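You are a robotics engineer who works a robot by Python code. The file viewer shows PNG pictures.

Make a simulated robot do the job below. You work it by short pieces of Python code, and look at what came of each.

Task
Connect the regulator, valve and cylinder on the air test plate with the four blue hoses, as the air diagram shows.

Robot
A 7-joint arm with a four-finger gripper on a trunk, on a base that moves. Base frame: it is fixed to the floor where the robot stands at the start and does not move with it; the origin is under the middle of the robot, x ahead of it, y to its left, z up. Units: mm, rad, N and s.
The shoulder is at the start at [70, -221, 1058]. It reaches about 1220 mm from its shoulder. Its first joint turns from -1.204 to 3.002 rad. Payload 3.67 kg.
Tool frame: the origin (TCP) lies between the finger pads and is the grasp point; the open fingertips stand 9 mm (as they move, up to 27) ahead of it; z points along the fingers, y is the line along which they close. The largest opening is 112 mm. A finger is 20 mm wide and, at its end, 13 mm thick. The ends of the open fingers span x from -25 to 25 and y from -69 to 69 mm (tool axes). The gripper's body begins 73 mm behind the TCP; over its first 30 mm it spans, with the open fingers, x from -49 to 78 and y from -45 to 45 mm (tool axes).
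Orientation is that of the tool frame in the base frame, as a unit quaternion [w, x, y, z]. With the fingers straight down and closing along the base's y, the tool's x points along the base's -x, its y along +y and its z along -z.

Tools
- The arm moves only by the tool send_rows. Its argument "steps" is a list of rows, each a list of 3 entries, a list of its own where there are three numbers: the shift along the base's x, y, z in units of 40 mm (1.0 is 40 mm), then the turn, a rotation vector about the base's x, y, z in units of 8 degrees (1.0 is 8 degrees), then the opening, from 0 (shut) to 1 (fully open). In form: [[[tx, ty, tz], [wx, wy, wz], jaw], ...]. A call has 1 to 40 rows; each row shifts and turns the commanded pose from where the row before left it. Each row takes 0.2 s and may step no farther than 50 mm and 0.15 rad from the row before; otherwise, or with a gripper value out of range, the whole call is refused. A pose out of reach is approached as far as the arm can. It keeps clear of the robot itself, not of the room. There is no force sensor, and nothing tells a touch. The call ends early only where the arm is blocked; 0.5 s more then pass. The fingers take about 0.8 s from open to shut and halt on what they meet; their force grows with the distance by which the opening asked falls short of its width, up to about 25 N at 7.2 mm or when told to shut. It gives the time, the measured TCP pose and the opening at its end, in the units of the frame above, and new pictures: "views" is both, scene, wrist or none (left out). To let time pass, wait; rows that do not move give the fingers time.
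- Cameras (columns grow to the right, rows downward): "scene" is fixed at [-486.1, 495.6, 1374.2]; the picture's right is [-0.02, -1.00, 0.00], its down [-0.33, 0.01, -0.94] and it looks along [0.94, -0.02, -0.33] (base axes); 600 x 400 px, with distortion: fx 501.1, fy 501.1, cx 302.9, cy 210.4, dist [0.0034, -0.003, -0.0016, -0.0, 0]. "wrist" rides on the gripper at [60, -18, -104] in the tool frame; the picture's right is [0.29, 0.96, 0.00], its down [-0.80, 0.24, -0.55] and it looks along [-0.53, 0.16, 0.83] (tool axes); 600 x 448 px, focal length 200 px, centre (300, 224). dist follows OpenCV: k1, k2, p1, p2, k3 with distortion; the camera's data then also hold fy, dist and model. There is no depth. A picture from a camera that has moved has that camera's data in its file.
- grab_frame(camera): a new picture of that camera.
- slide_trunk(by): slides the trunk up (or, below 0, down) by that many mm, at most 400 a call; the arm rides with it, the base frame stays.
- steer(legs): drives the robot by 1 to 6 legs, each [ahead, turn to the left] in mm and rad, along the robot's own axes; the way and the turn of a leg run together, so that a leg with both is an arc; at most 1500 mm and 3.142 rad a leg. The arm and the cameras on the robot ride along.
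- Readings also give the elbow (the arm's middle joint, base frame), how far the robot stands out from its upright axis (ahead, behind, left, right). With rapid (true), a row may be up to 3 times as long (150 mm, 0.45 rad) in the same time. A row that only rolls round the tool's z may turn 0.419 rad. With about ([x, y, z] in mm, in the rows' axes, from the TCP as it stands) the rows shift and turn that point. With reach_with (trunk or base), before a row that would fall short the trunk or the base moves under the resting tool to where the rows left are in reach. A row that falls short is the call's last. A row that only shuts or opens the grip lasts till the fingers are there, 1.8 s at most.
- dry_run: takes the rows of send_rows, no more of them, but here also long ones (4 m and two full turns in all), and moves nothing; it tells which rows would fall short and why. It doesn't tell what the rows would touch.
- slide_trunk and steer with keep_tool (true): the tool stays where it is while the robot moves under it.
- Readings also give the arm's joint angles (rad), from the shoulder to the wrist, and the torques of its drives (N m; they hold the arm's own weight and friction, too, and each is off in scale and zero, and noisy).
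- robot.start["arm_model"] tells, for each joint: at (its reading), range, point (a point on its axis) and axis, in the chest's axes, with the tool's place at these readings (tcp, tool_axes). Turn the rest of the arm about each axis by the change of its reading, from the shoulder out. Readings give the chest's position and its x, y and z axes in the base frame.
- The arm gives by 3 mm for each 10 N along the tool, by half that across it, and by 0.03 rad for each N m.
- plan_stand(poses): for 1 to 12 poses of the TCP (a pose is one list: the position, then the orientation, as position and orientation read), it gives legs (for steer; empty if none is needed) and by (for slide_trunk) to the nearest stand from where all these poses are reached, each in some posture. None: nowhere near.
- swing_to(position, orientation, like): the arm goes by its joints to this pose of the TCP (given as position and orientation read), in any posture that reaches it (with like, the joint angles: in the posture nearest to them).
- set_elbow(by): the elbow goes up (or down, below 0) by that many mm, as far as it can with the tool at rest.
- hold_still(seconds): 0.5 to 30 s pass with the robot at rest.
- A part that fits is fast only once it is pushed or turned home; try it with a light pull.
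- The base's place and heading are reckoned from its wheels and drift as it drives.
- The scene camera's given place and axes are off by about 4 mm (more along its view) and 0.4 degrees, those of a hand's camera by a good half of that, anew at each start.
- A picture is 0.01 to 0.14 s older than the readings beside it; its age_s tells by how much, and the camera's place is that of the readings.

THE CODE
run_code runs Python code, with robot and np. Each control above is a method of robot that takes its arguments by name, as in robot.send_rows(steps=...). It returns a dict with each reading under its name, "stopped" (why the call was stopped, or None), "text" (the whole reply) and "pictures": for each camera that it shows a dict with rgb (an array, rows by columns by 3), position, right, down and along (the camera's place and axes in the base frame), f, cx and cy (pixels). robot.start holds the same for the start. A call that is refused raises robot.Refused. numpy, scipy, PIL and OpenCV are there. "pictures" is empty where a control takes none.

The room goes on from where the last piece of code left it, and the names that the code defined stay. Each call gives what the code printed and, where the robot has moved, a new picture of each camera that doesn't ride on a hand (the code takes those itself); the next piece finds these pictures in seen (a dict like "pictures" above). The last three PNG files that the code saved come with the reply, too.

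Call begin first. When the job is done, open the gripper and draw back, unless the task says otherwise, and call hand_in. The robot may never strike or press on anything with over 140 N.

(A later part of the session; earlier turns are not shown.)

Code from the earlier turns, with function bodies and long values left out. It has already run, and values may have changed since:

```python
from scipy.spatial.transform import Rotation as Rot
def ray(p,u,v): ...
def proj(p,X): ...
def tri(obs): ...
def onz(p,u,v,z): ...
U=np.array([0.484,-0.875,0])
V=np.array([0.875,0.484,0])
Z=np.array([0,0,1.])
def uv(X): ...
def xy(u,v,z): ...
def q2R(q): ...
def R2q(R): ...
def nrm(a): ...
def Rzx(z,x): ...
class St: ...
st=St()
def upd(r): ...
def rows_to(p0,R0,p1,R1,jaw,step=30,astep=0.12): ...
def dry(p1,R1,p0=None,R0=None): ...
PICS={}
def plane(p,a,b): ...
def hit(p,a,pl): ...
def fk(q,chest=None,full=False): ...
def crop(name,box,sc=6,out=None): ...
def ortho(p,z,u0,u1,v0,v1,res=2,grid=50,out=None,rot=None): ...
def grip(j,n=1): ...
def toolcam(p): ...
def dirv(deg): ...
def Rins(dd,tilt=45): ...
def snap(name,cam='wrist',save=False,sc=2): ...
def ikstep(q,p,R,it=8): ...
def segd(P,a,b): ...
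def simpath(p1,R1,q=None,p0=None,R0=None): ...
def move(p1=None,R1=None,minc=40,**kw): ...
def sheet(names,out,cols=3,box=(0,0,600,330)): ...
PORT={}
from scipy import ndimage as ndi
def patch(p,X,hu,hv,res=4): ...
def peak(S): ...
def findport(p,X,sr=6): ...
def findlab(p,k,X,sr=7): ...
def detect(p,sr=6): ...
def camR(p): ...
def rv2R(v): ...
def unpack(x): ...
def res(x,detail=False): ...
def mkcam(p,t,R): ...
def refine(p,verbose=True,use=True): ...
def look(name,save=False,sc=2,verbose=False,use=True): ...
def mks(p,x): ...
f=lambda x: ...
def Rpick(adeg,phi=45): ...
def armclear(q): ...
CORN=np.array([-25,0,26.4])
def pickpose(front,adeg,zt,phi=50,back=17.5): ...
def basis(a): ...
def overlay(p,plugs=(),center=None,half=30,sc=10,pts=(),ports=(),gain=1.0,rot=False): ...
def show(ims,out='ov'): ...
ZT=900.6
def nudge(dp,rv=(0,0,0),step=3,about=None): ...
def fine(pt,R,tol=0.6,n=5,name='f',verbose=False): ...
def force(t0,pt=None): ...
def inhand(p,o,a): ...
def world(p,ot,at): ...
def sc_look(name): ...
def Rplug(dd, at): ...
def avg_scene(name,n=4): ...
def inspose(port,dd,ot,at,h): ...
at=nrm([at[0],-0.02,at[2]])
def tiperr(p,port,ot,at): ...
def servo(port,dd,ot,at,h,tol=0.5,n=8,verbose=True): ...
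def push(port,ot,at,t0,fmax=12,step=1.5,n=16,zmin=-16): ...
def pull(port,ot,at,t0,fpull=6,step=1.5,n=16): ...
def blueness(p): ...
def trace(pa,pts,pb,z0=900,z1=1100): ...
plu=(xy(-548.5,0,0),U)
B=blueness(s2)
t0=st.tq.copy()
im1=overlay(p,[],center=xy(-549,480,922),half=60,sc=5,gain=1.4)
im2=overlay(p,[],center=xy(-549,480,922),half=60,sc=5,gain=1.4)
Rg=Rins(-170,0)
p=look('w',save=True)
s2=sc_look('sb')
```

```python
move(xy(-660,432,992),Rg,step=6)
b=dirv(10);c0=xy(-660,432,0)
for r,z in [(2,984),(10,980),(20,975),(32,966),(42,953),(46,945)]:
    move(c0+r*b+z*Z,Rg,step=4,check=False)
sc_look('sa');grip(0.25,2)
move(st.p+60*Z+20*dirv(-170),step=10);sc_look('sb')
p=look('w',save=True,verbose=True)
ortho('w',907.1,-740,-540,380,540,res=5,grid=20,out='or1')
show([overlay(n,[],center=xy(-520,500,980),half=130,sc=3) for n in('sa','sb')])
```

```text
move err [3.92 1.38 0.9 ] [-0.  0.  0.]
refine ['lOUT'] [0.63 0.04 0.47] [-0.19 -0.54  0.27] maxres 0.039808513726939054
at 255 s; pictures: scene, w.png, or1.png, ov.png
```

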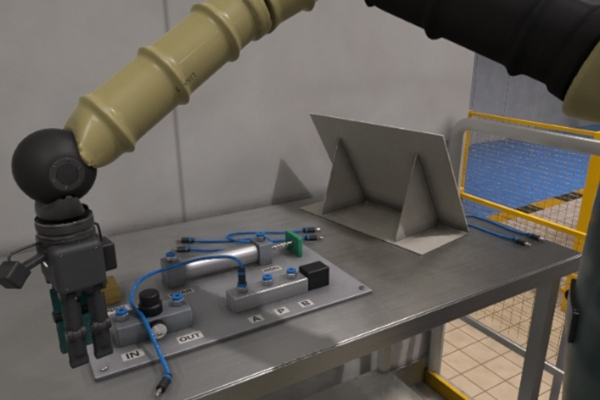

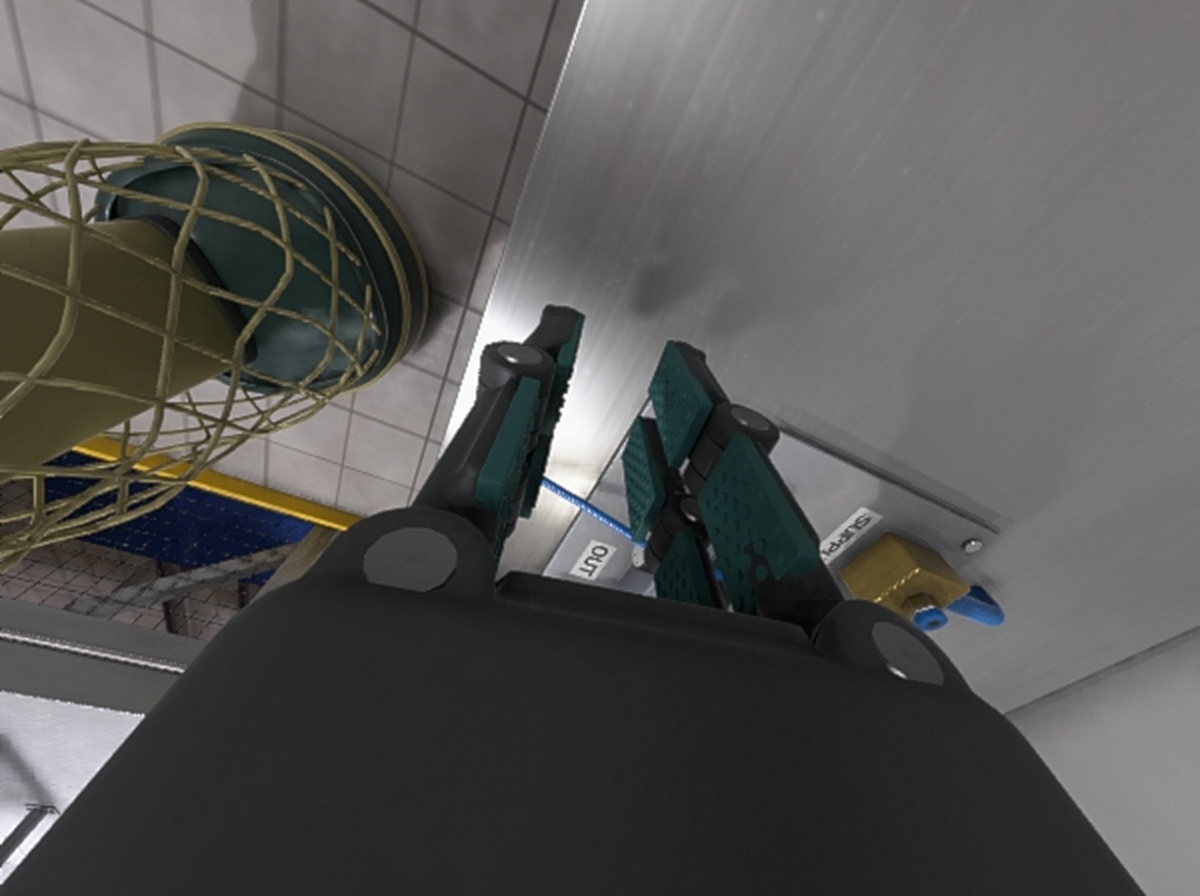

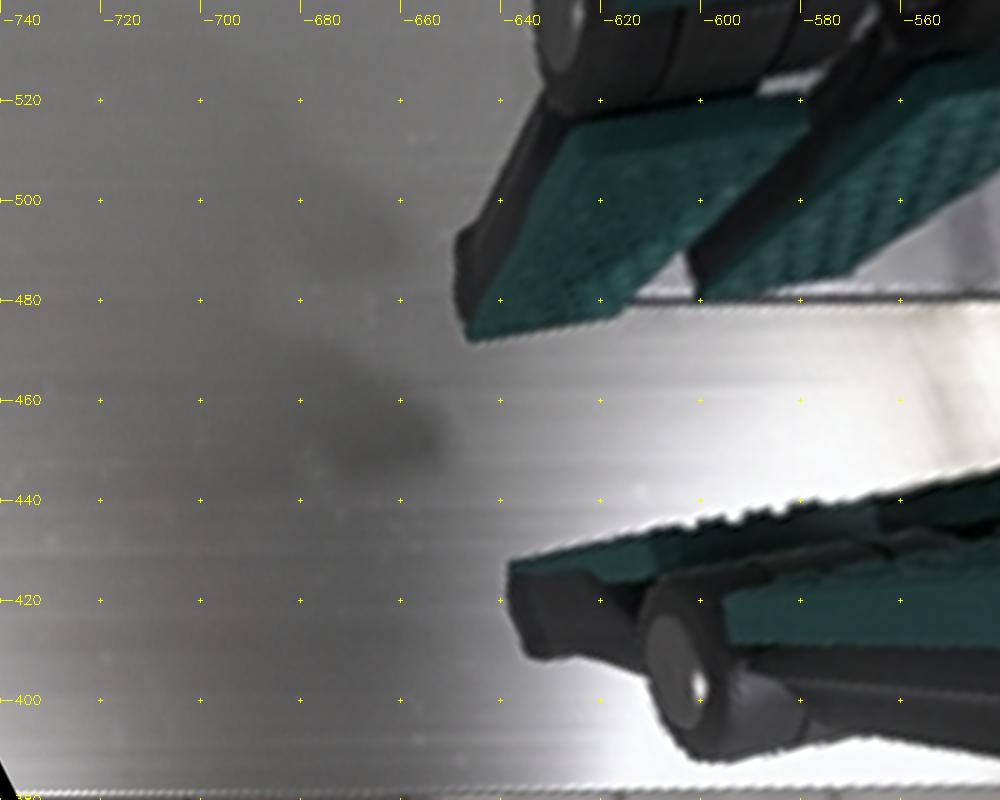

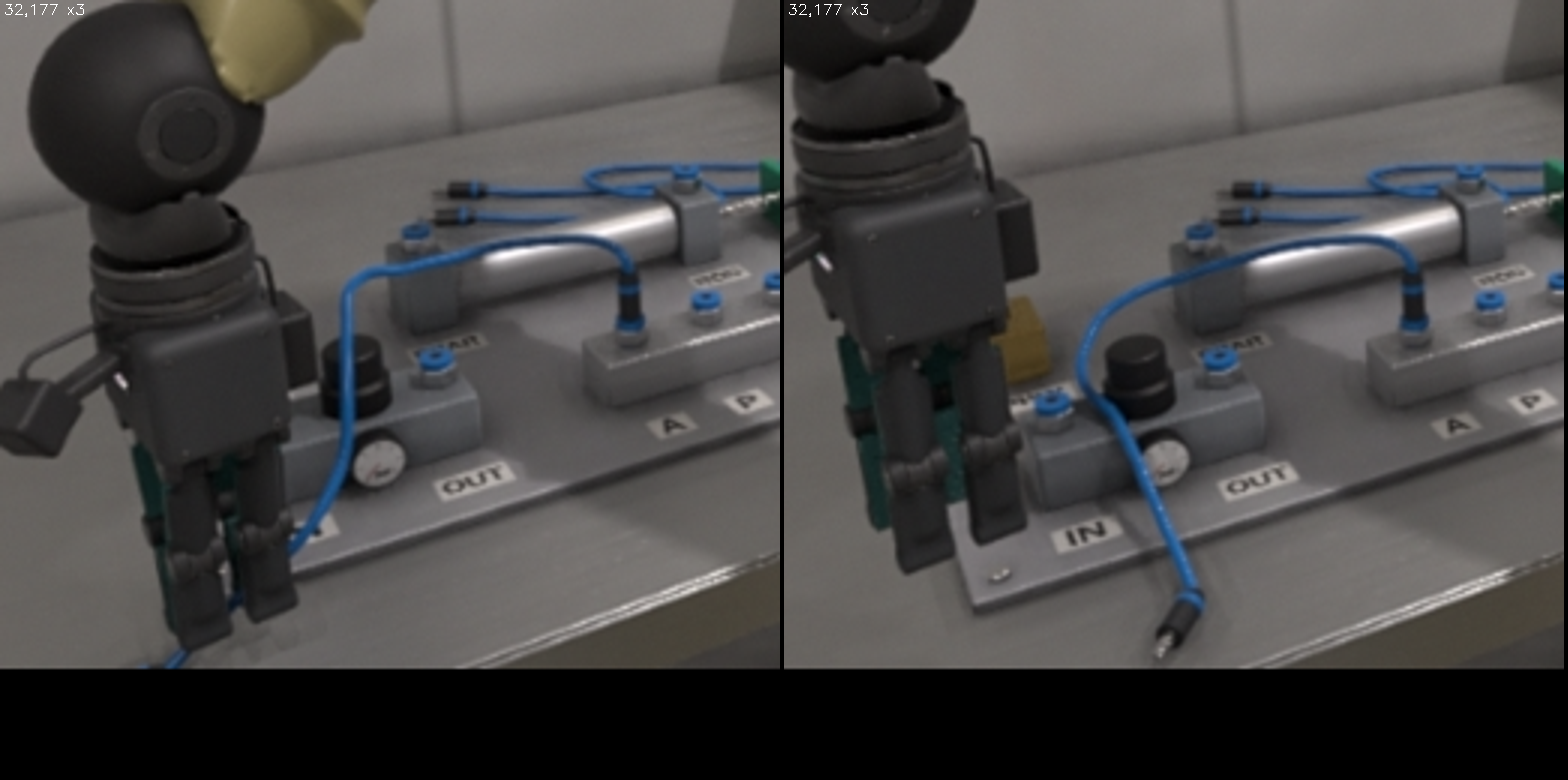

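```python
move(st.p+70*Z,step=15)
move(xy(-545,450,1050),Rins(-130,0),jaw=0.6);p=look('w',save=True,verbose=True);s2=avg_scene('sb')
ortho('w',907.1,-640,-480,370,530,res=6,grid=20,out='or1');
```

```text
refine ['OUT', 'lIN', 'lOUT'] [1.24 0.65 0.67] [ 0.4  -0.57  0.03] maxres 0.037767149916419385
at 258 s; pictures: scene, w.png, or1.png
```

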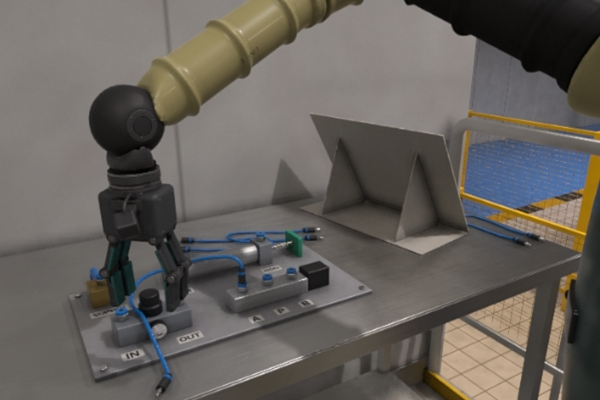

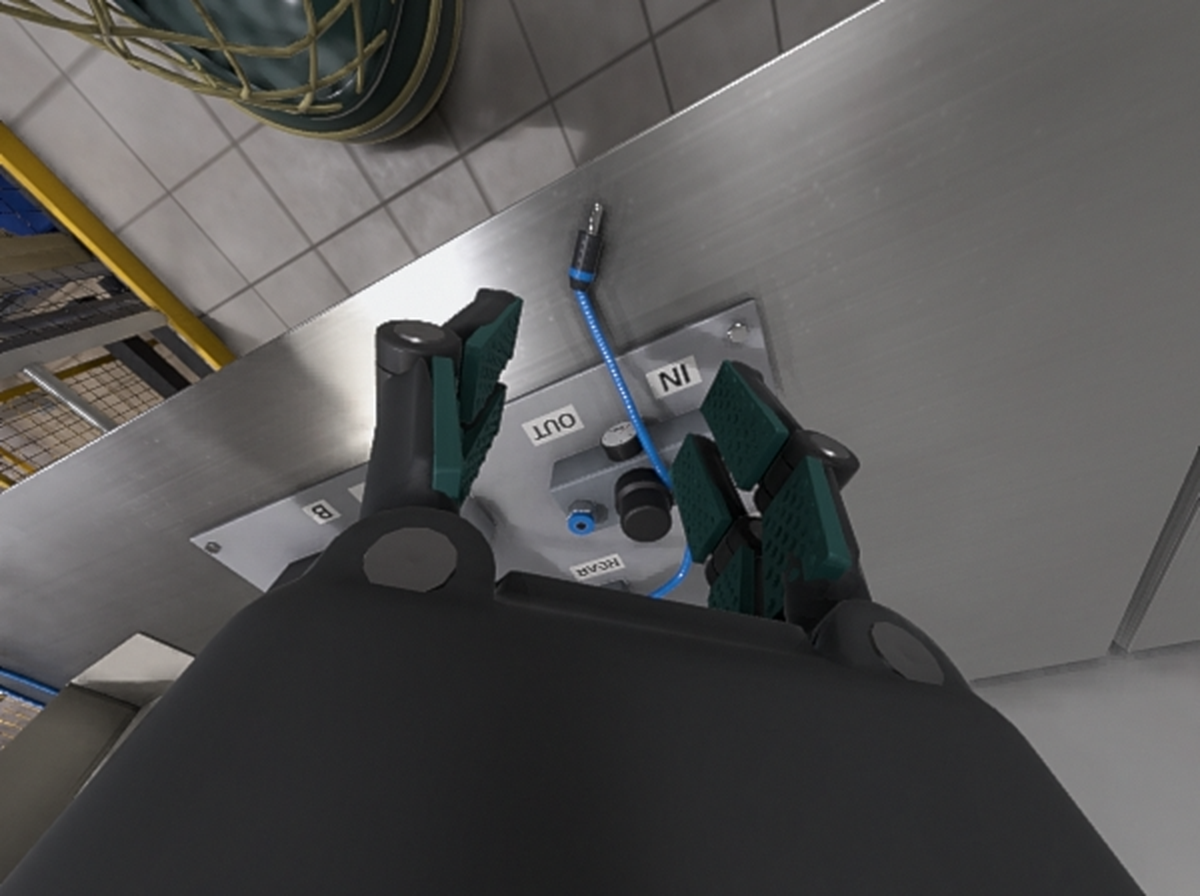

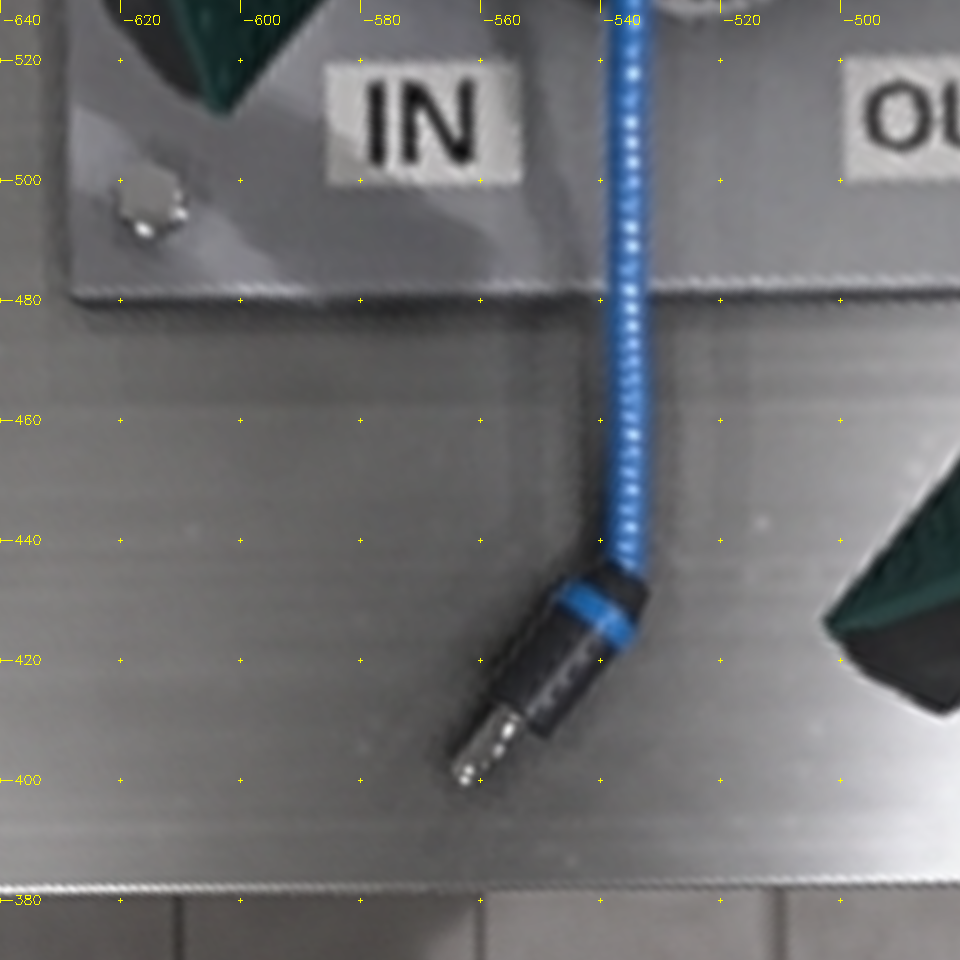

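```python
def boxpts(x,y,z,s=6):
    g=[np.linspace(a,b,max(2,int((b-a)/s)+1)) for a,b in(x,y,z)];return np.stack(np.meshgrid(*g),-1).reshape(-1,3)
def handpts(gap):
    P=[];h=gap/2
    for sx in((-25,-5),(5,25)):
        for s in(1,-1):
            b=boxpts(sx,(h,h+13),(-20,26.4),4);b[:,1]*=s;P.append(b)
            b=boxpts(sx,(h+2,h+21),(-32,-16));b[:,1]*=s;P.append(b)
            b=boxpts(sx,(min(h+5,18),max(h+20,38)),(-73,-32));b[:,1]*=s;P.append(b)
    P.append(boxpts((-33,33),(-45,45),(-145,-73),9));P.append(boxpts((-49,-33),(-30,30),(-135,-73),9))
    sp=np.random.RandomState(0).randn(200,3);sp/=np.linalg.norm(sp,axis=1)[:,None]
    P.append(sp*26+[68,-20,-116]);P.append(sp*58+[0,0,-221]);P.append(boxpts((-38,38),(-38,38),(-190,-145),15))
    return np.vstack(P)
BOX={'plate':(-629,-130,481,766,908.6),'reg':(-586,-463,538,583,940),'gauge':(-539,-508,525,540,942),'valve':(-391,-240,540,577,935),'sol':(-240,-190,538,580,946),'cyl':(-465,-238,688,727,953),'rodpl':(-188,-173,680,737,960),'sup':(-600,-553,682,728,940),'pipe':(-586,-568,728,805,936)}
DONE=['A']
def handclear(pt,R,gap=14,skip=()):
    Q=(handpts(gap)@R.T+pt)@np.stack([U,V,Z],1);out={}
    for k,(a,b,c,d,t) in BOX.items():
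        D=np.stack([np.maximum(a-Q[:,0],Q[:,0]-b),np.maximum(c-Q[:,1],Q[:,1]-d),Q[:,2]-t],1)
        out[k]=(np.linalg.norm(np.maximum(D,0),axis=1)+np.minimum(D.max(1),0)).min()
    cy={'knob':(-525,561,18,985)}
    for k,X in PORT.items():
        u,v,z=uv(X);cy[k]=(u,v,10.5,z)
        if k in DONE:cy[k+'plug']=(u,v,7,z+40)
    for k,(u,v,r,t) in cy.items():
        D=np.stack([np.hypot(Q[:,0]-u,Q[:,1]-v)-r,Q[:,2]-t],1);out[k]=(np.linalg.norm(np.maximum(D,0),axis=1)+np.minimum(D.max(1),0)).min()
    out['table']=Q[:,2].min()-ZT
    return {k:round(float(v),1) for k,v in sorted(out.items(),key=lambda kv:kv[1])[:5] if k not in skip}
o=xy(-553.6,410.3,907.1);ad=-129
pp,R=pickpose(o,ad,ZT)
print(handclear(pp,R,26));print(dry(pp+90*Z,R),simpath(pp+90*Z,R),simpath(pp,R))
show([overlay('w',[(o,dirv(ad))],half=30,sc=10,gain=1.4),overlay('sb',[(o,dirv(ad))],half=20,sc=15,gain=1.4)])
```

```text
{'table': 0.0, 'knob': 10.0, 'gauge': 11.8, 'OUT': 19.3, 'plate': 21.9}
every row is in reach (array([ 1.63,  0.83,  1.27,  1.85,  2.4 ,  0.86, -1.28]), np.float64(83.35713273441684), np.float64(411.09276920231923), np.float64(0.00013688556093671676)) (array([ 1.51,  0.8 ,  1.26,  1.79,  2.36,  0.81, -1.37]), np.float64(57.45603338727632), np.float64(411.0972168548849), np.float64(0.00029115811877892557))
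at 258 s; pictures: scene, ov.png
```

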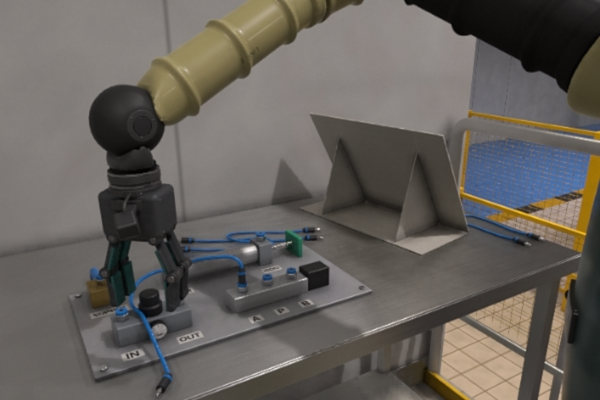

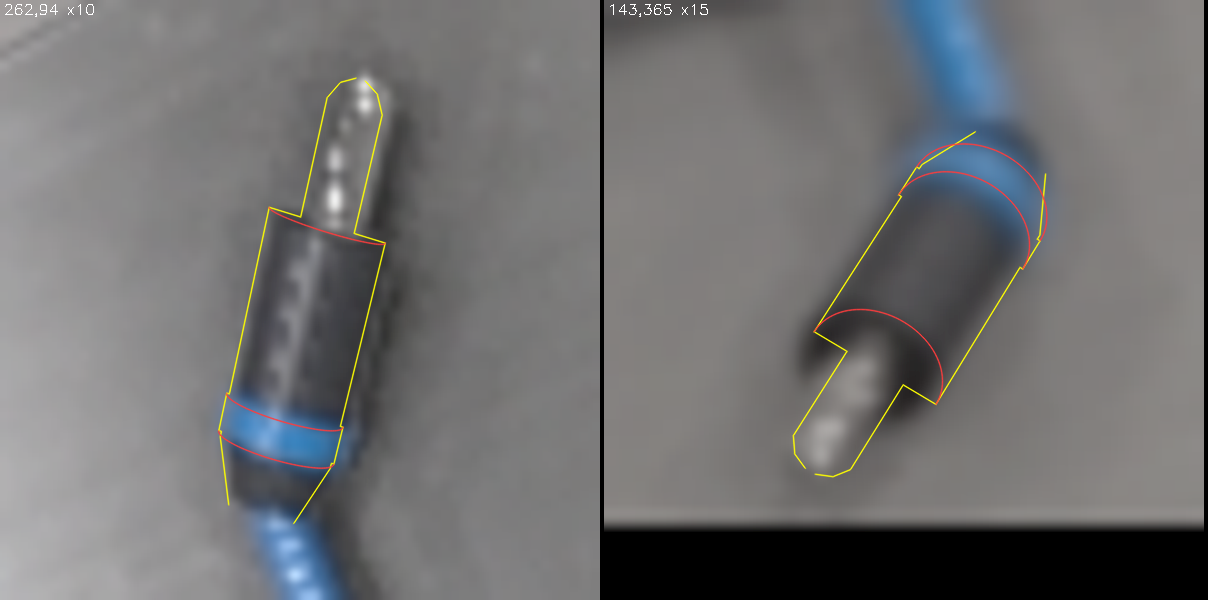

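```python
o=xy(-554.0,410.5,907.1);ad=-129.3
pp,R=pickpose(o,ad,ZT)
move(xy(-545,430,1080),jaw=0.25)
move(pp+110*Z,R,step=15,astep=0.1);print(st.q,uv(st.r['elbow']))
upd(robot.set_elbow(by=90));print(st.q,uv(st.r['elbow']),simpath(pp,R))
move(pp+45*Z,R,step=12);t0=st.tq.copy()
p=fine(pp+20*Z,R,tol=1,n=3,verbose=True);print(uv(force(t0)),st.q,uv(st.r['elbow']))
sc_look('sb')
show([overlay('f',[(o,dirv(ad))],half=40,sc=8,gain=1.4),overlay('sb',[],center=xy(-490,490,980),half=105,sc=3,gain=1.4)])
```

```text
[ 1.66  0.83  1.28  1.85  2.4   0.88 -1.25] [  33.81  536.89 1299.3 ]
[ 1.92  0.74  0.92  1.85  2.74  0.75 -1.52] [  -1.64  530.44 1393.9 ] (array([ 1.76,  0.7 ,  0.9 ,  1.79,  2.73,  0.68, -1.64]), np.float64(149.46674915267897), np.float64(411.1480096533485), np.float64(2.124051810427932e-05))
  e [  0.68   1.28 -25.27] [0.32 5.07 4.01] 0
  e [-0.36 -1.38 -0.62] [-1.37 -3.49 -5.07] 0
  e [ 0.05  0.93 -0.78] [-1.53 -1.48 -3.28] 0
  e [-0.72  0.14  0.56] [0.66 6.24 4.93] 0
[-1.1  -0.24 -0.42] [ 1.68  0.76  1.05  1.81  2.54  0.73 -1.47] [   0.36  540.88 1308.3 ]
at 268 s; pictures: scene, ov.png
```

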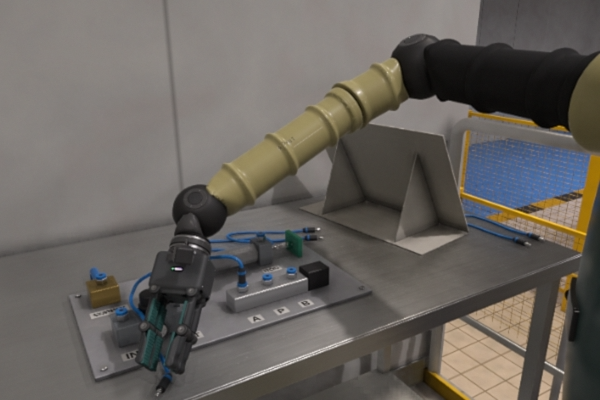

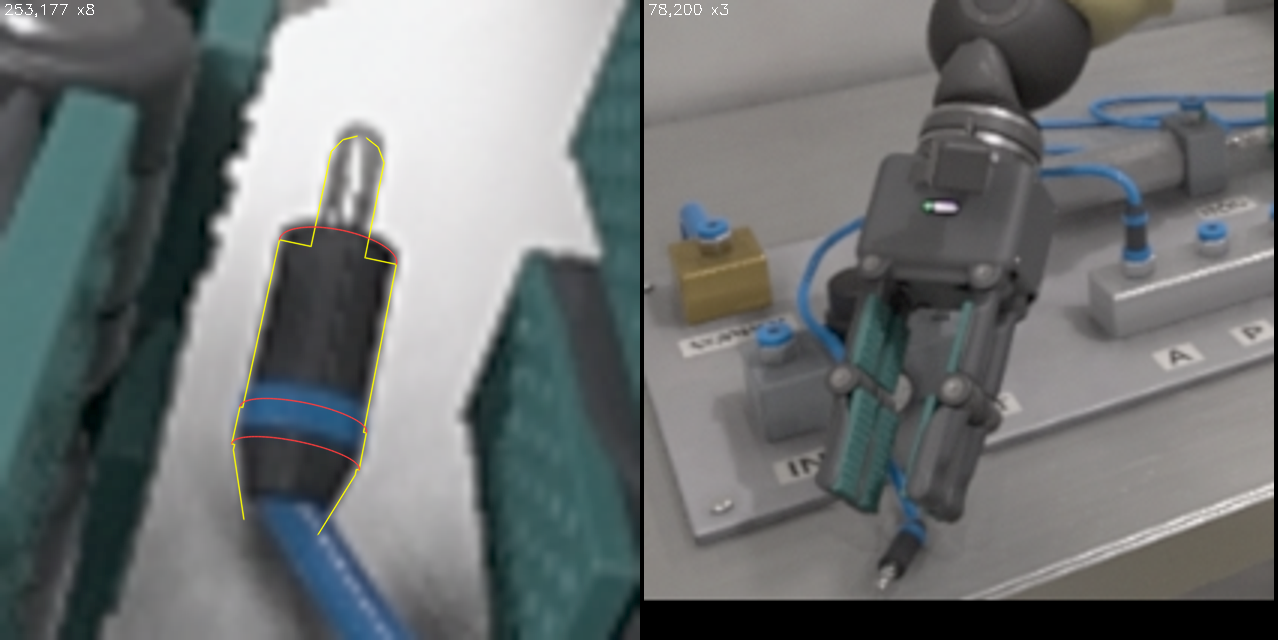

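```python
def touchdown(pp,R,start=6,fth=1.5):
    p=fine(pp+start*Z,R,tol=0.8,n=4);t0=st.tq.copy()
    for i in range(14):
        e=pp-p['tp'];h=-e[2];e[2]=0
        e=e*0.5 if np.linalg.norm(e)>0.7 and h>2 else e*0
        nudge(e+[0,0,-(1.8 if h>3.5 else 0.7)]);p=look('pre');Fv=force(t0,st.p+st.R@CORN);print(uv(p['tp']-pp),uv(Fv),p['nf'])
        if Fv[2]>fth or (p['tp']-pp)[2]<-2.5:break
    if Fv[2]>3.5: nudge([0,0,0.5]);p=look('pre');print(uv(p['tp']-pp),uv(force(t0,st.p+st.R@CORN)))
    return p,t0
PICS['pre1']=PICS['pre'];PICS['post1']=PICS['post']
o=o+0.6*dirv(ad);pp,R=pickpose(o,ad,ZT)
p,t0=touchdown(pp,R)
print(inhand(p,o,dirv(ad)))
show([overlay('pre',[(o,dirv(ad))],half=37,sc=8,gain=1.4),overlay('pre1',[(xy(-47.8,420.2,907.1),dirv(-160.5))],half=37,sc=8,gain=1.4)])
```

```text
[-0.27 -0.19  3.84] [ 0.13 -0.56  0.17] 0
[ 0.73 -0.7   2.73] [-0.37 -0.64 -0.29] 0
[-1.05  0.63  0.83] [ 0.39 -0.23  0.4 ] 0
[-0.82  0.89  0.68] [-0.43 -0.49 -0.17] 0
[-0.66  0.77  0.53] [-0.09 -0.63 -0.  ] 0
[-0.62  0.79  0.53] [-0.   -0.41  0.16] 0
[-1.34  0.37  0.23] [-0.63 -0.5   1.03] 0
[-1.26  0.18 -0.05] [-1.23 -1.82  3.24] 0
(array([-9.04, -1.03, 35.12]), array([0.65, 0.  , 0.76]))
at 274 s; pictures: scene, ov.png
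```

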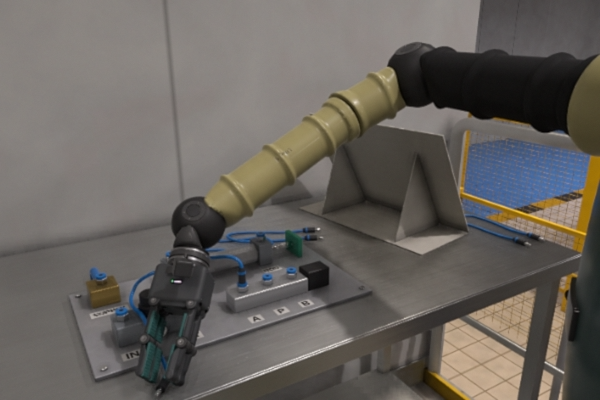

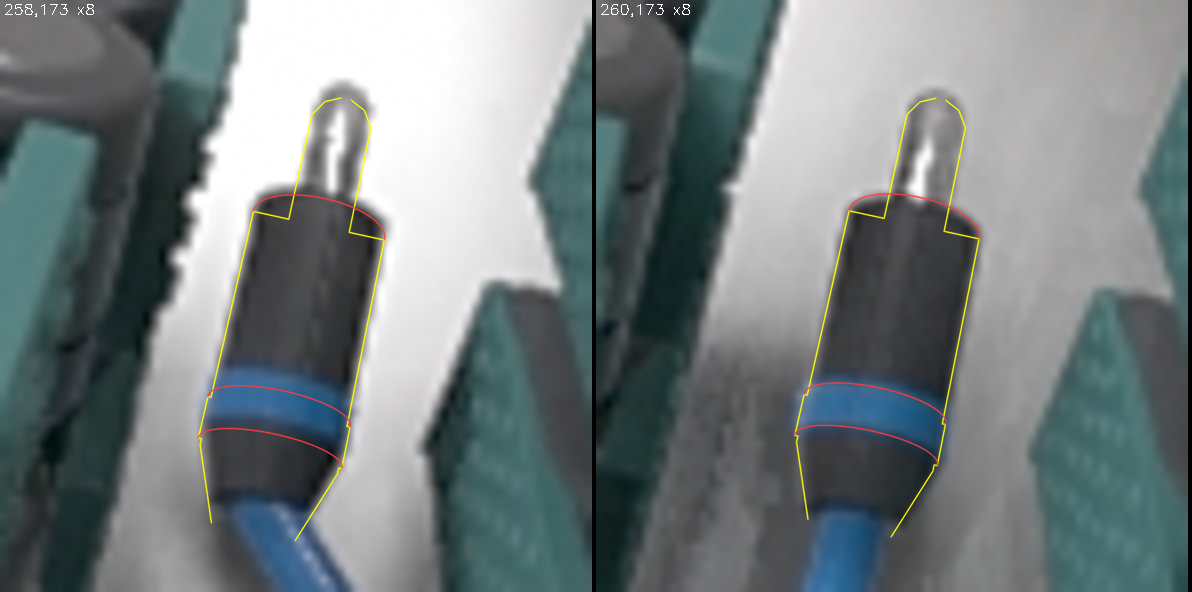

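```python
OT0=np.array([-9.01,0,36.13]);AT0=nrm([0.643,0,0.766])
print(at)
grip(0.17);grip(0.0,2);print(st.gap);p=look('post')
at=nrm([at[0],0,at[2]]);ot=OT0+0.8*at
move(st.p+40*Z,step=8);p2=look('post2')
move(xy(-520,450,1080),step=12);sc_look('sa');print(st.gap,st.q,uv(st.r['elbow']))
show([overlay('post',[world(p,ot,at)],half=37,sc=8,gain=1.4),overlay('post2',[world(p2,ot,at)],half=37,sc=8,gain=1.4),overlay('sa',[],center=xy(-490,490,1020),half=105,sc=3,gain=1.4)])
```

```text
[ 0.64 -0.02  0.77]
14.3
14.3 [ 1.84  0.83  1.09  1.85  2.59  0.88 -1.39] [  41.05  532.43 1363.  ]
at 280 s; pictures: scene, ov.png
```

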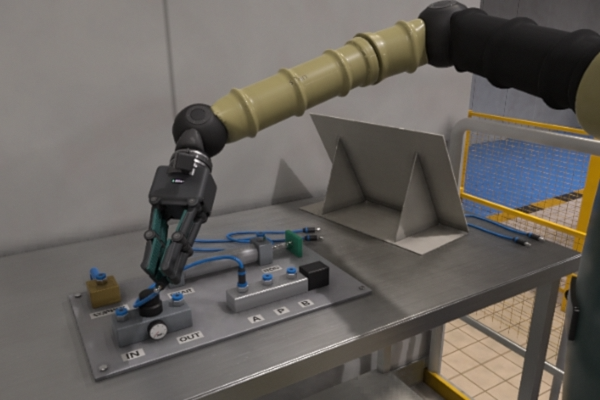

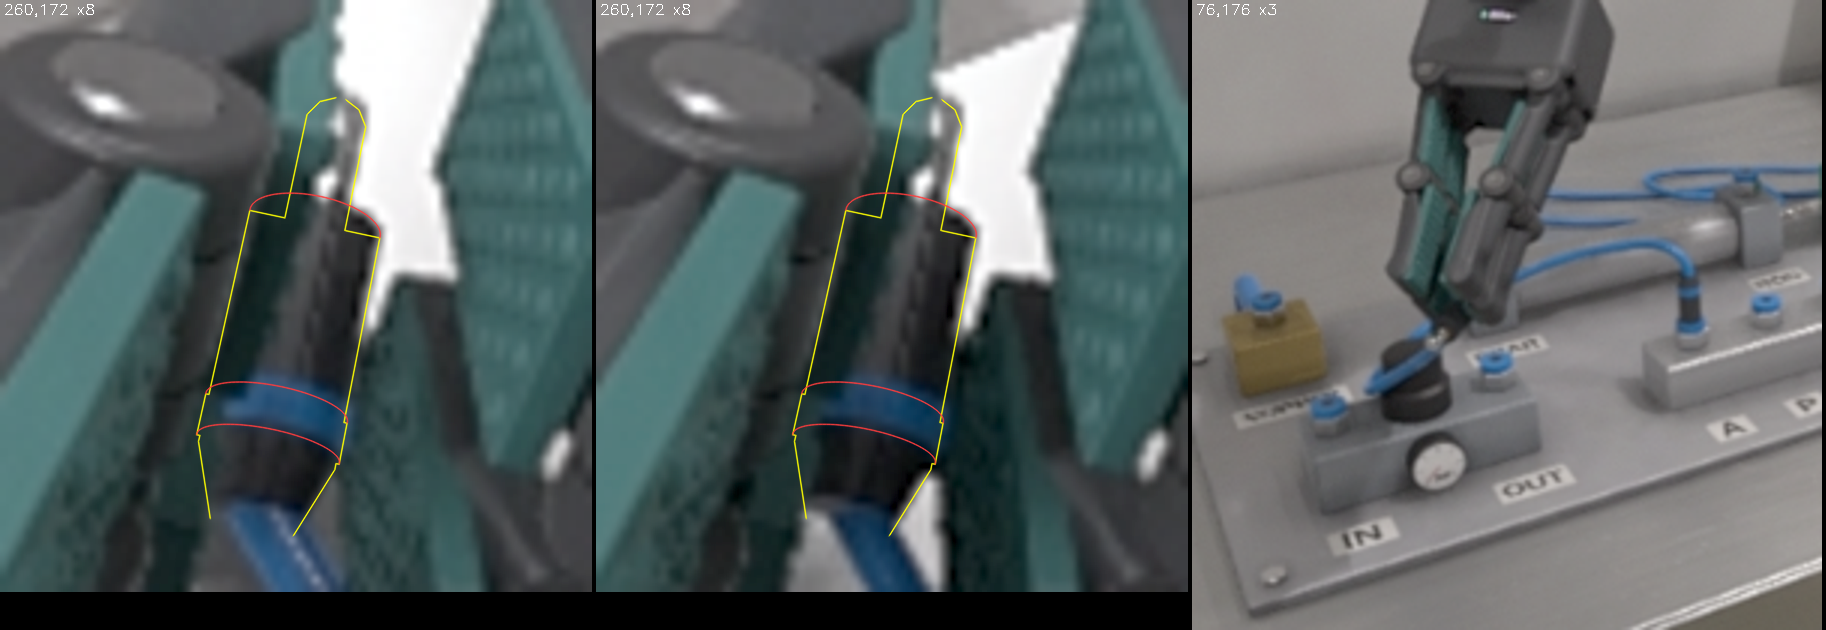

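```python
def pathcheck(p1,R1,n=6):
    rv=Rot.from_matrix(R1@st.R.T).as_rotvec();w=(1e9,None)
    for i in range(1,n+1):
        c=handclear(st.p+(p1-st.p)*i/n,rv2R(rv*i/n)@st.R,st.gap);k=min(c,key=c.get);w=min(w,(c[k],k))
    return w
def smove(p1,R1=None,minh=8,**kw):
    R1=st.R if R1 is None else R1;w=pathcheck(np.array(p1),R1)
    if w[0]<minh: raise RuntimeError(f'hand clearance {w}')
    return move(p1,R1,**kw)
smove(xy(-490,500,1180),step=12);sc_look('sa')
smove(xy(-440,560,1200),Rplug(-110,at),step=12,astep=0.08);sc_look('sb')
smove(xy(-310,660,1130),Rplug(-60,at),step=10,astep=0.08);sc_look('sc');print(st.q,uv(st.r['elbow']))
look('w',save=True)
show([overlay(n,[],center=xy(-420,580,1060),half=130,sc=2,gain=1.2) for n in('sa','sb','sc')])
```

```text
[ 2.57  0.92  0.36  2.15  1.07  0.72 -1.74] [ 167.91  420.89 1533.7 ]
at 292 s; pictures: scene, w.png, ov.png
```

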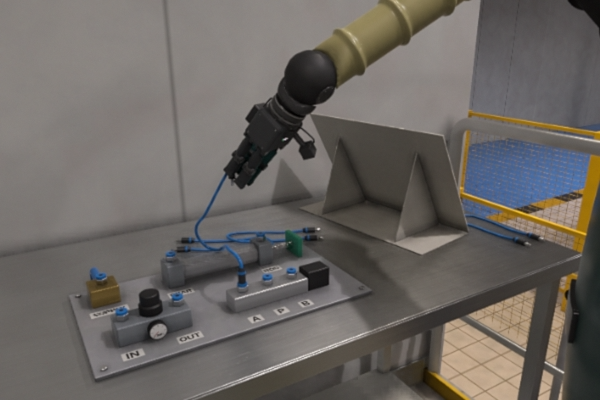

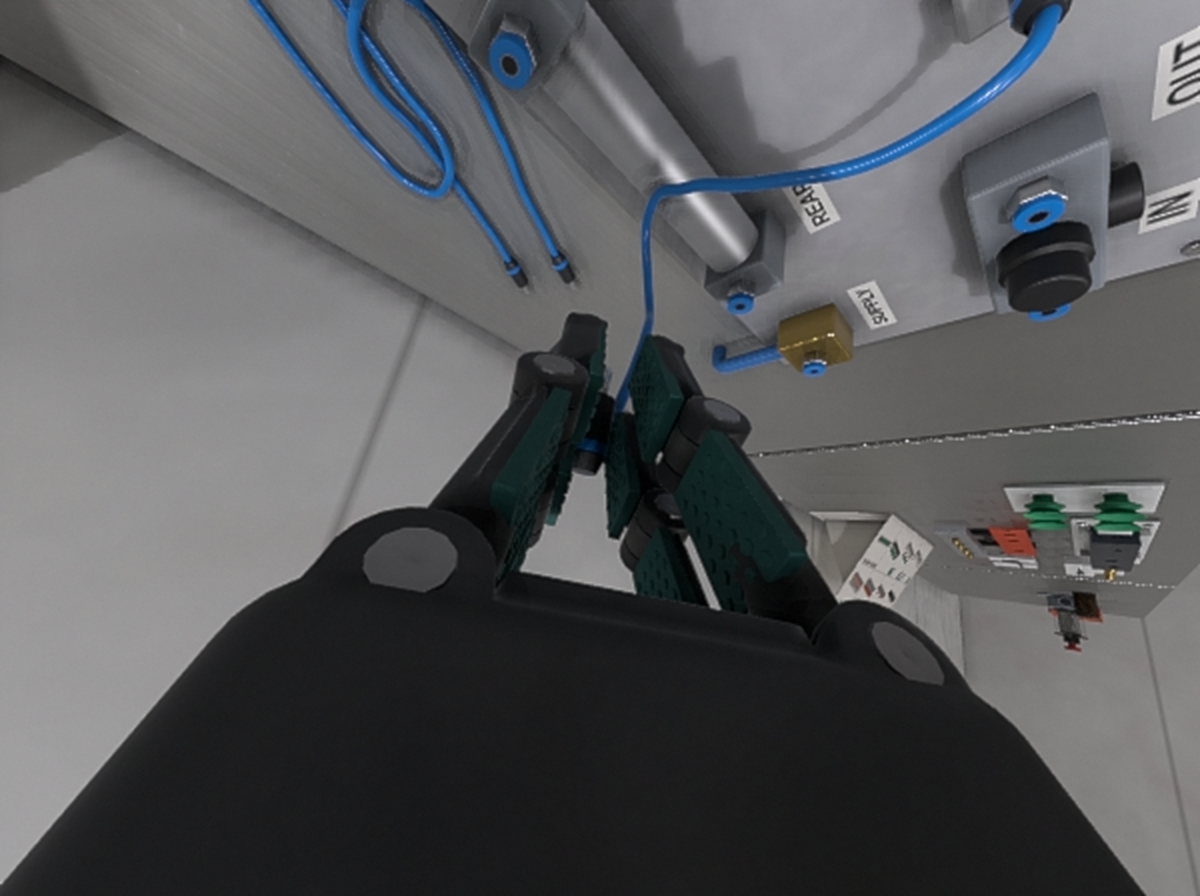

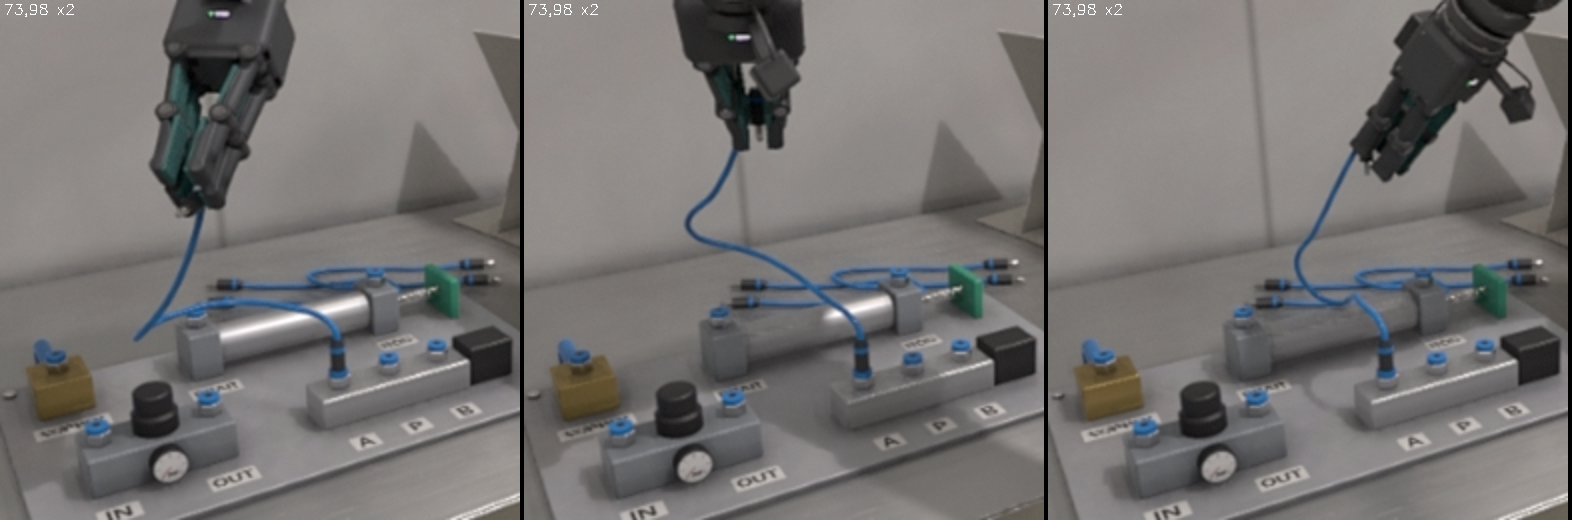

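```python
pp,R=inspose('ROD',-60,ot,at,20)
print(handclear(*inspose('ROD',-60,ot,at,-14)))
smove(pp+30*Z,R,step=10)
p=servo('ROD',-60,ot,at,20,tol=1.0,n=3);s2=avg_scene('sb')
pl=world(p,ot,at)
show([overlay(s2,[pl],center=PORT['ROD']+20*Z,half=30,sc=10,gain=1.4,ports=[PORT['ROD']]),overlay(p,[pl],center=PORT['ROD']+22*Z,half=40,sc=8,gain=1.8,ports=[PORT['ROD']])])
look('w',save=True);
```

```text
{'ROD': 5.8, 'cyl': 8.3, 'rodpl': 31.9, 'plate': 50.6, 'table': 58.6}
move err [ 2.66  2.   -4.31] [ 0. -0. -0.]
  e [ -0.04  -2.04 -27.04] [-0.3   0.62  2.05] 2
  e [-0.46  1.27  1.25] [-1.    0.03  2.72] 1
  e [ 0.82 -0.04 -0.45] [-1.09 -0.79  3.03] 1
at 298 s; pictures: scene, ov.png, w.png
```

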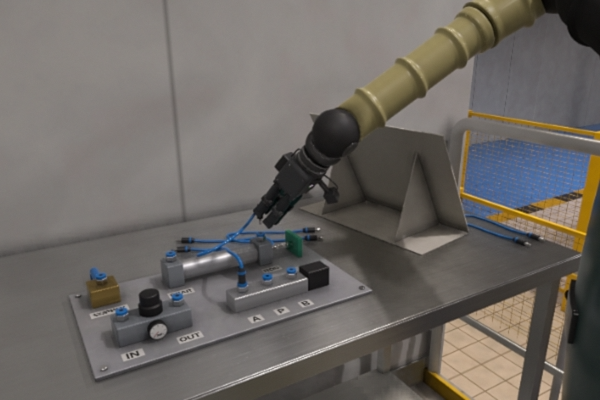

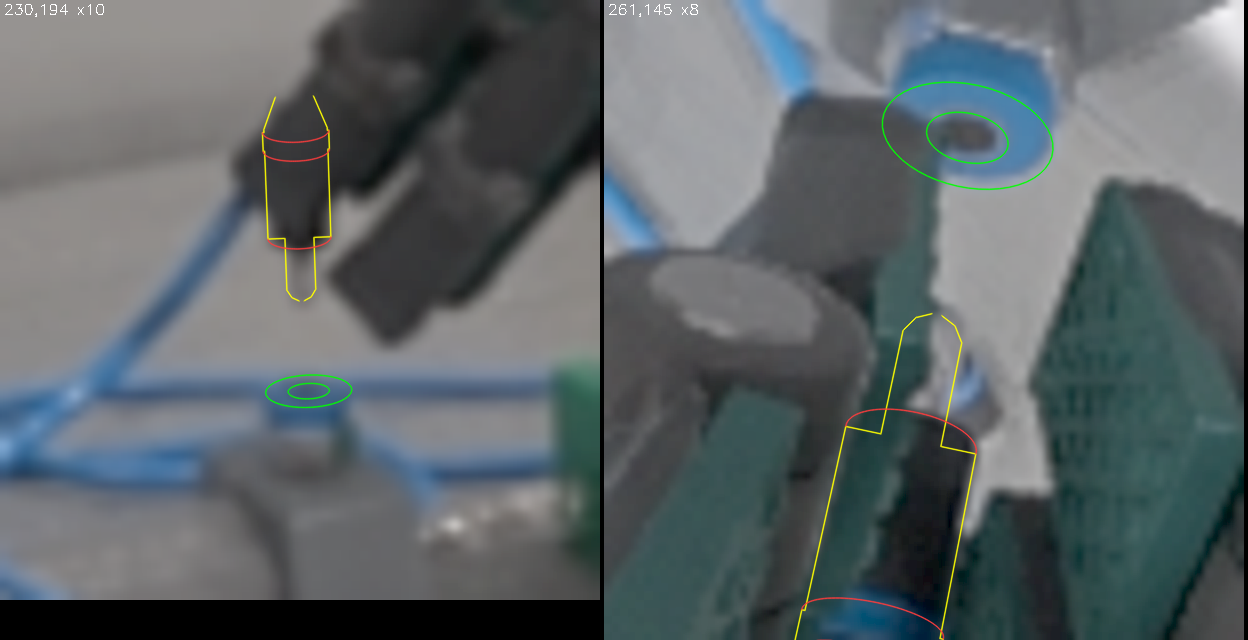

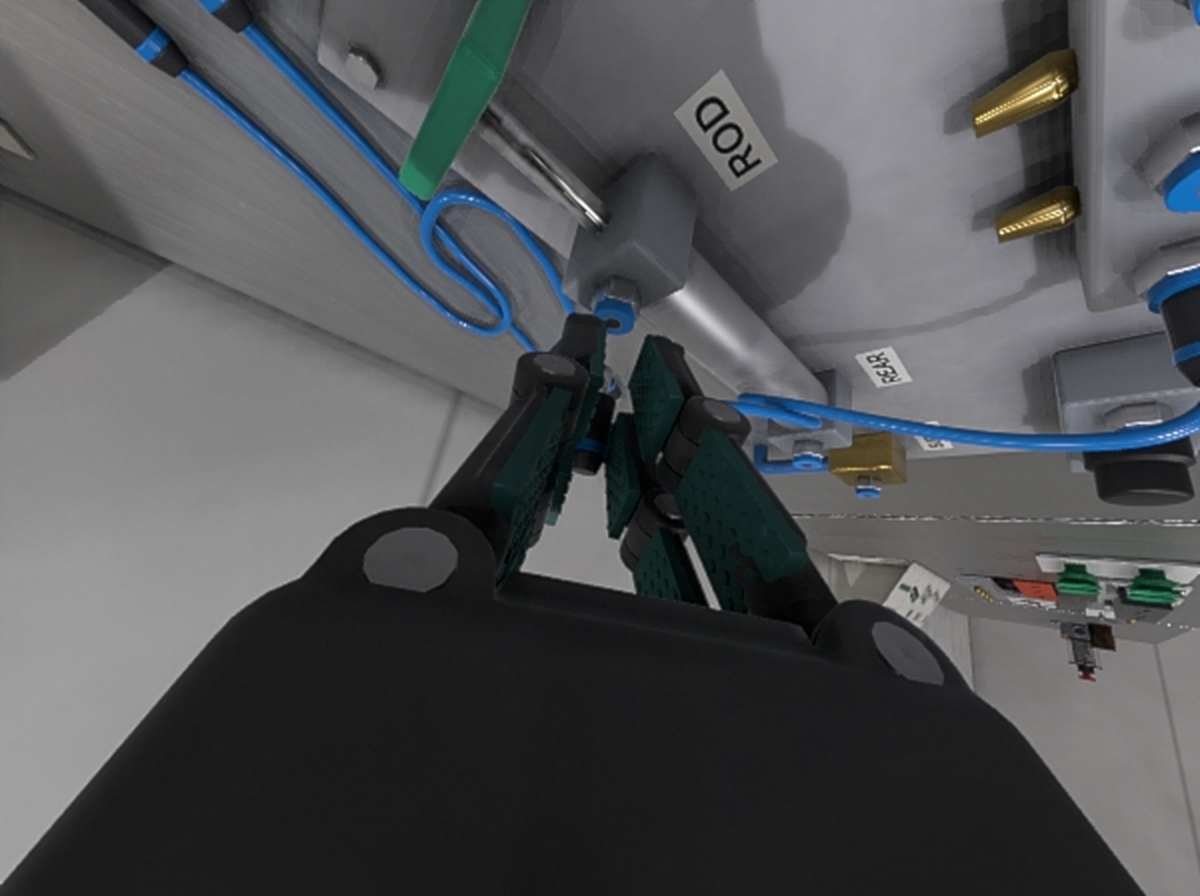

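```python
def ovport(p,port,ot,at,seated=False):
    s2=avg_scene('sb');pl=(PORT[port],-Z) if seated else world(p,ot,at);X=PORT[port]
    show([overlay(s2,[pl],center=X+10*Z,half=25,sc=10,gain=1.4,ports=[X]),overlay(p,[pl],center=X+12*Z,half=30,sc=10,gain=1.8,ports=[X]),overlay(p,[],center=X+12*Z,half=30,sc=10,gain=1.8)])
def push(port,ot,at,t0,fmax=18,step=1.5,n=26):
    last=None
    for i in range(n):
        nudge([0,0,-step]);p=look('f');e=tiperr(p,port,ot,at);Fv=force(t0,st.p+st.R@(ot+14*at))
        print('tip',uv(e),'F',uv(Fv),p['nf'],st.gap)
        if Fv[2]>fmax or np.linalg.norm(Fv[:2])>10 or e[2]<-16.5 or (e[2]>-4 and Fv[2]>7):break
    return p
p=servo('ROD',-60,ot,at,2.5,tol=0.6,n=6);t0=st.tq.copy()
p=push('ROD',ot,at,t0)
ovport(p,'ROD',ot,at)
```

```text
e [  0.82  -0.04 -17.95] [-1.09 -0.79  3.03] 1
  e [-0.26 -0.3   0.66] [-0.71  0.43  2.97] 1
tip [ 0.46 -0.54  0.73] F [ 1.08 -1.37  1.6 ] 1 14.3
tip [-0.21  0.89 -0.23] F [ 0.93 -1.25  1.38] 1 14.3
tip [-0.75 -0.15 -1.78] F [ 1.37 -0.14  1.54] 1 14.3
tip [-0.68  0.1  -2.3 ] F [0.66 1.64 2.43] 1 14.3
tip [ 0.19  0.12 -2.81] F [1.45 1.71 2.68] 1 14.3
tip [-0.18  0.44 -4.25] F [ 3.1  -0.11  3.83] 1 14.3
tip [-0.32  0.5  -5.13] F [1.72 0.98 4.92] 1 14.3
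tip [-0.62  0.84 -8.41] F [-0.85  2.66  5.21] 1 14.3
tip [-0.14  0.26 -8.57] F [-0.39 -0.7   6.07] 1 14.3
tip [-0.07  0.16 -8.9 ] F [-1.35  0.48  6.93] 1 14.3
tip [ 0.14  0.01 -9.29] F [2.19 1.28 9.98] 1 14.3
tip [ -0.24   0.15 -10.28] F [ 3.09  1.87 11.92] 1 14.3
tip [ -0.25   0.11 -10.44] F [ 1.63  3.9  13.29] 1 14.3
tip [ -0.26   0.23 -13.99] F [ 1.87  1.84 11.69] 1 14.3
tip [ -0.02  -0.02 -14.24] F [-1.39  4.37 11.58] 1 14.3
tip [ -0.2    0.06 -14.38] F [-1.07  4.45 15.13] 1 14.3
tip [ -0.15   0.09 -14.35] F [ 1.8   3.37 16.84] 1 14.3
tip [ -0.48   0.46 -14.56] F [ 2.64  1.71 20.03] 1 14.3
at 308 s; pictures: scene, ov.png
```

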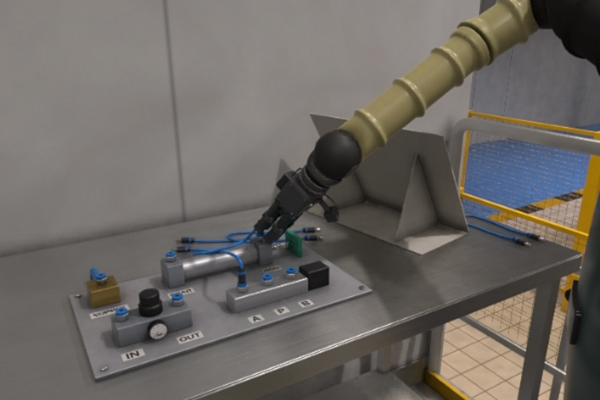

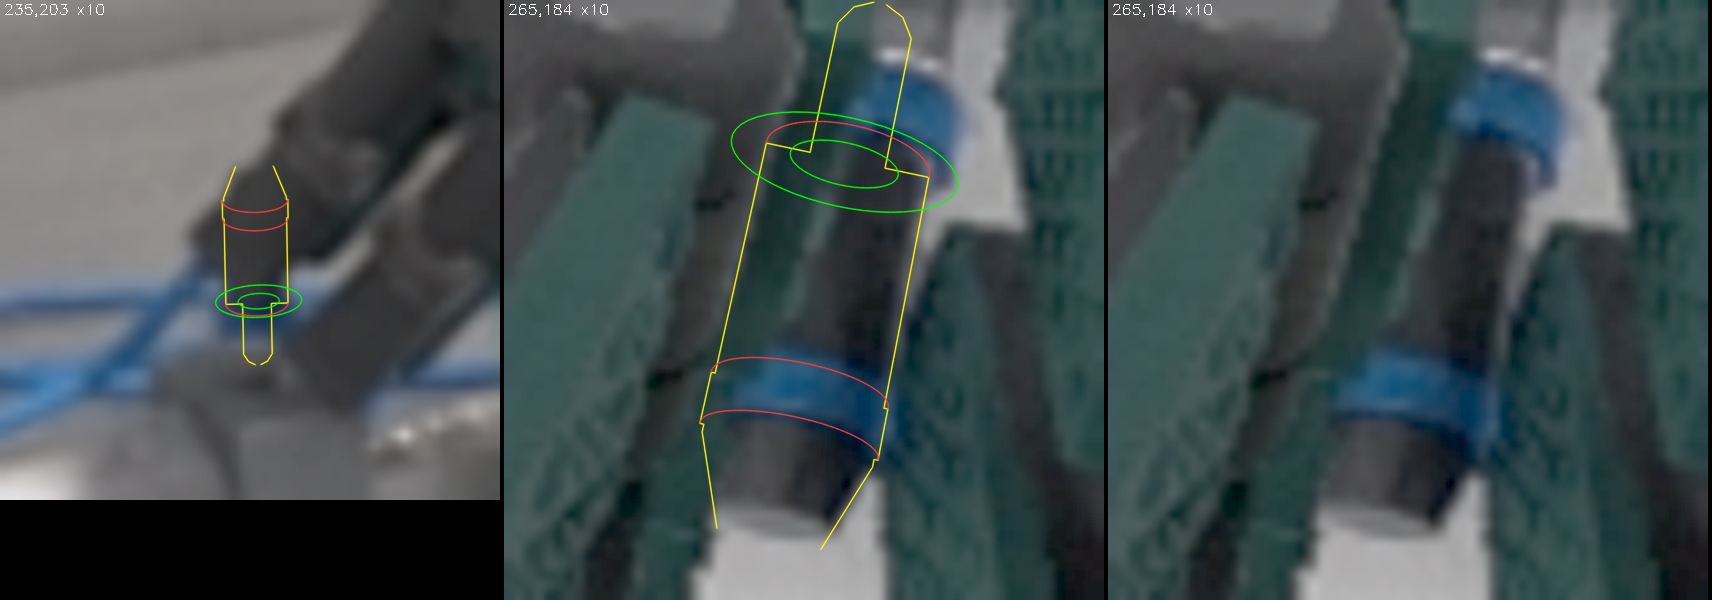

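```python
def release(port,dd,ot,at,t0):
    p=pull(port,ot,at,t0);e=tiperr(p,port,ot,at)
    if e[2]>-12.5: raise RuntimeError('plug came up')
    nudge([0,0,-2.5]);grip(0.26,2)
    move(st.p+35*dirv(dd)+25*Z,step=8);move(st.p+70*Z,step=15);DONE.append(port)
release('ROD',-60,ot,at,t0)
smove(xy(-330,720,1130),Rins(-90,0),jaw=1.0);look('w',save=True,verbose=True);avg_scene('sb')
show([overlay('sb',[],center=xy(-350,700,950),half=100,sc=6,gain=1.3)])
```

```text
tip [ -0.54   0.62 -14.61] F [ 2.08  0.67 17.06] 1
tip [ -0.47   0.54 -14.58] F [ 1.13  0.56 15.31] 1
tip [ -0.83   0.92 -15.27] F [ 0.38 -0.21 10.37] 1
tip [ -0.91   0.9  -15.39] F [-2.94  0.49  5.21] 1
tip [ -0.86   0.87 -15.3 ] F [-1.67 -1.38  3.56] 1
tip [ -0.78   0.83 -15.31] F [-1.68 -1.24  1.78] 1
tip [ -0.8    0.88 -15.38] F [-2.13 -1.52 -0.15] 1
tip [ -0.77   0.77 -15.29] F [-1.68  0.68 -4.5 ] 1
tip [ -0.24   0.41 -14.54] F [-0.31 -1.98 -8.23] 1
refine ['REAR', 'lROD'] [ 0.23 -0.11  0.1 ] [-0.17 -0.33  0.35] maxres 0.031391786070003036
at 319 s; pictures: scene, w.png, ov.png
```

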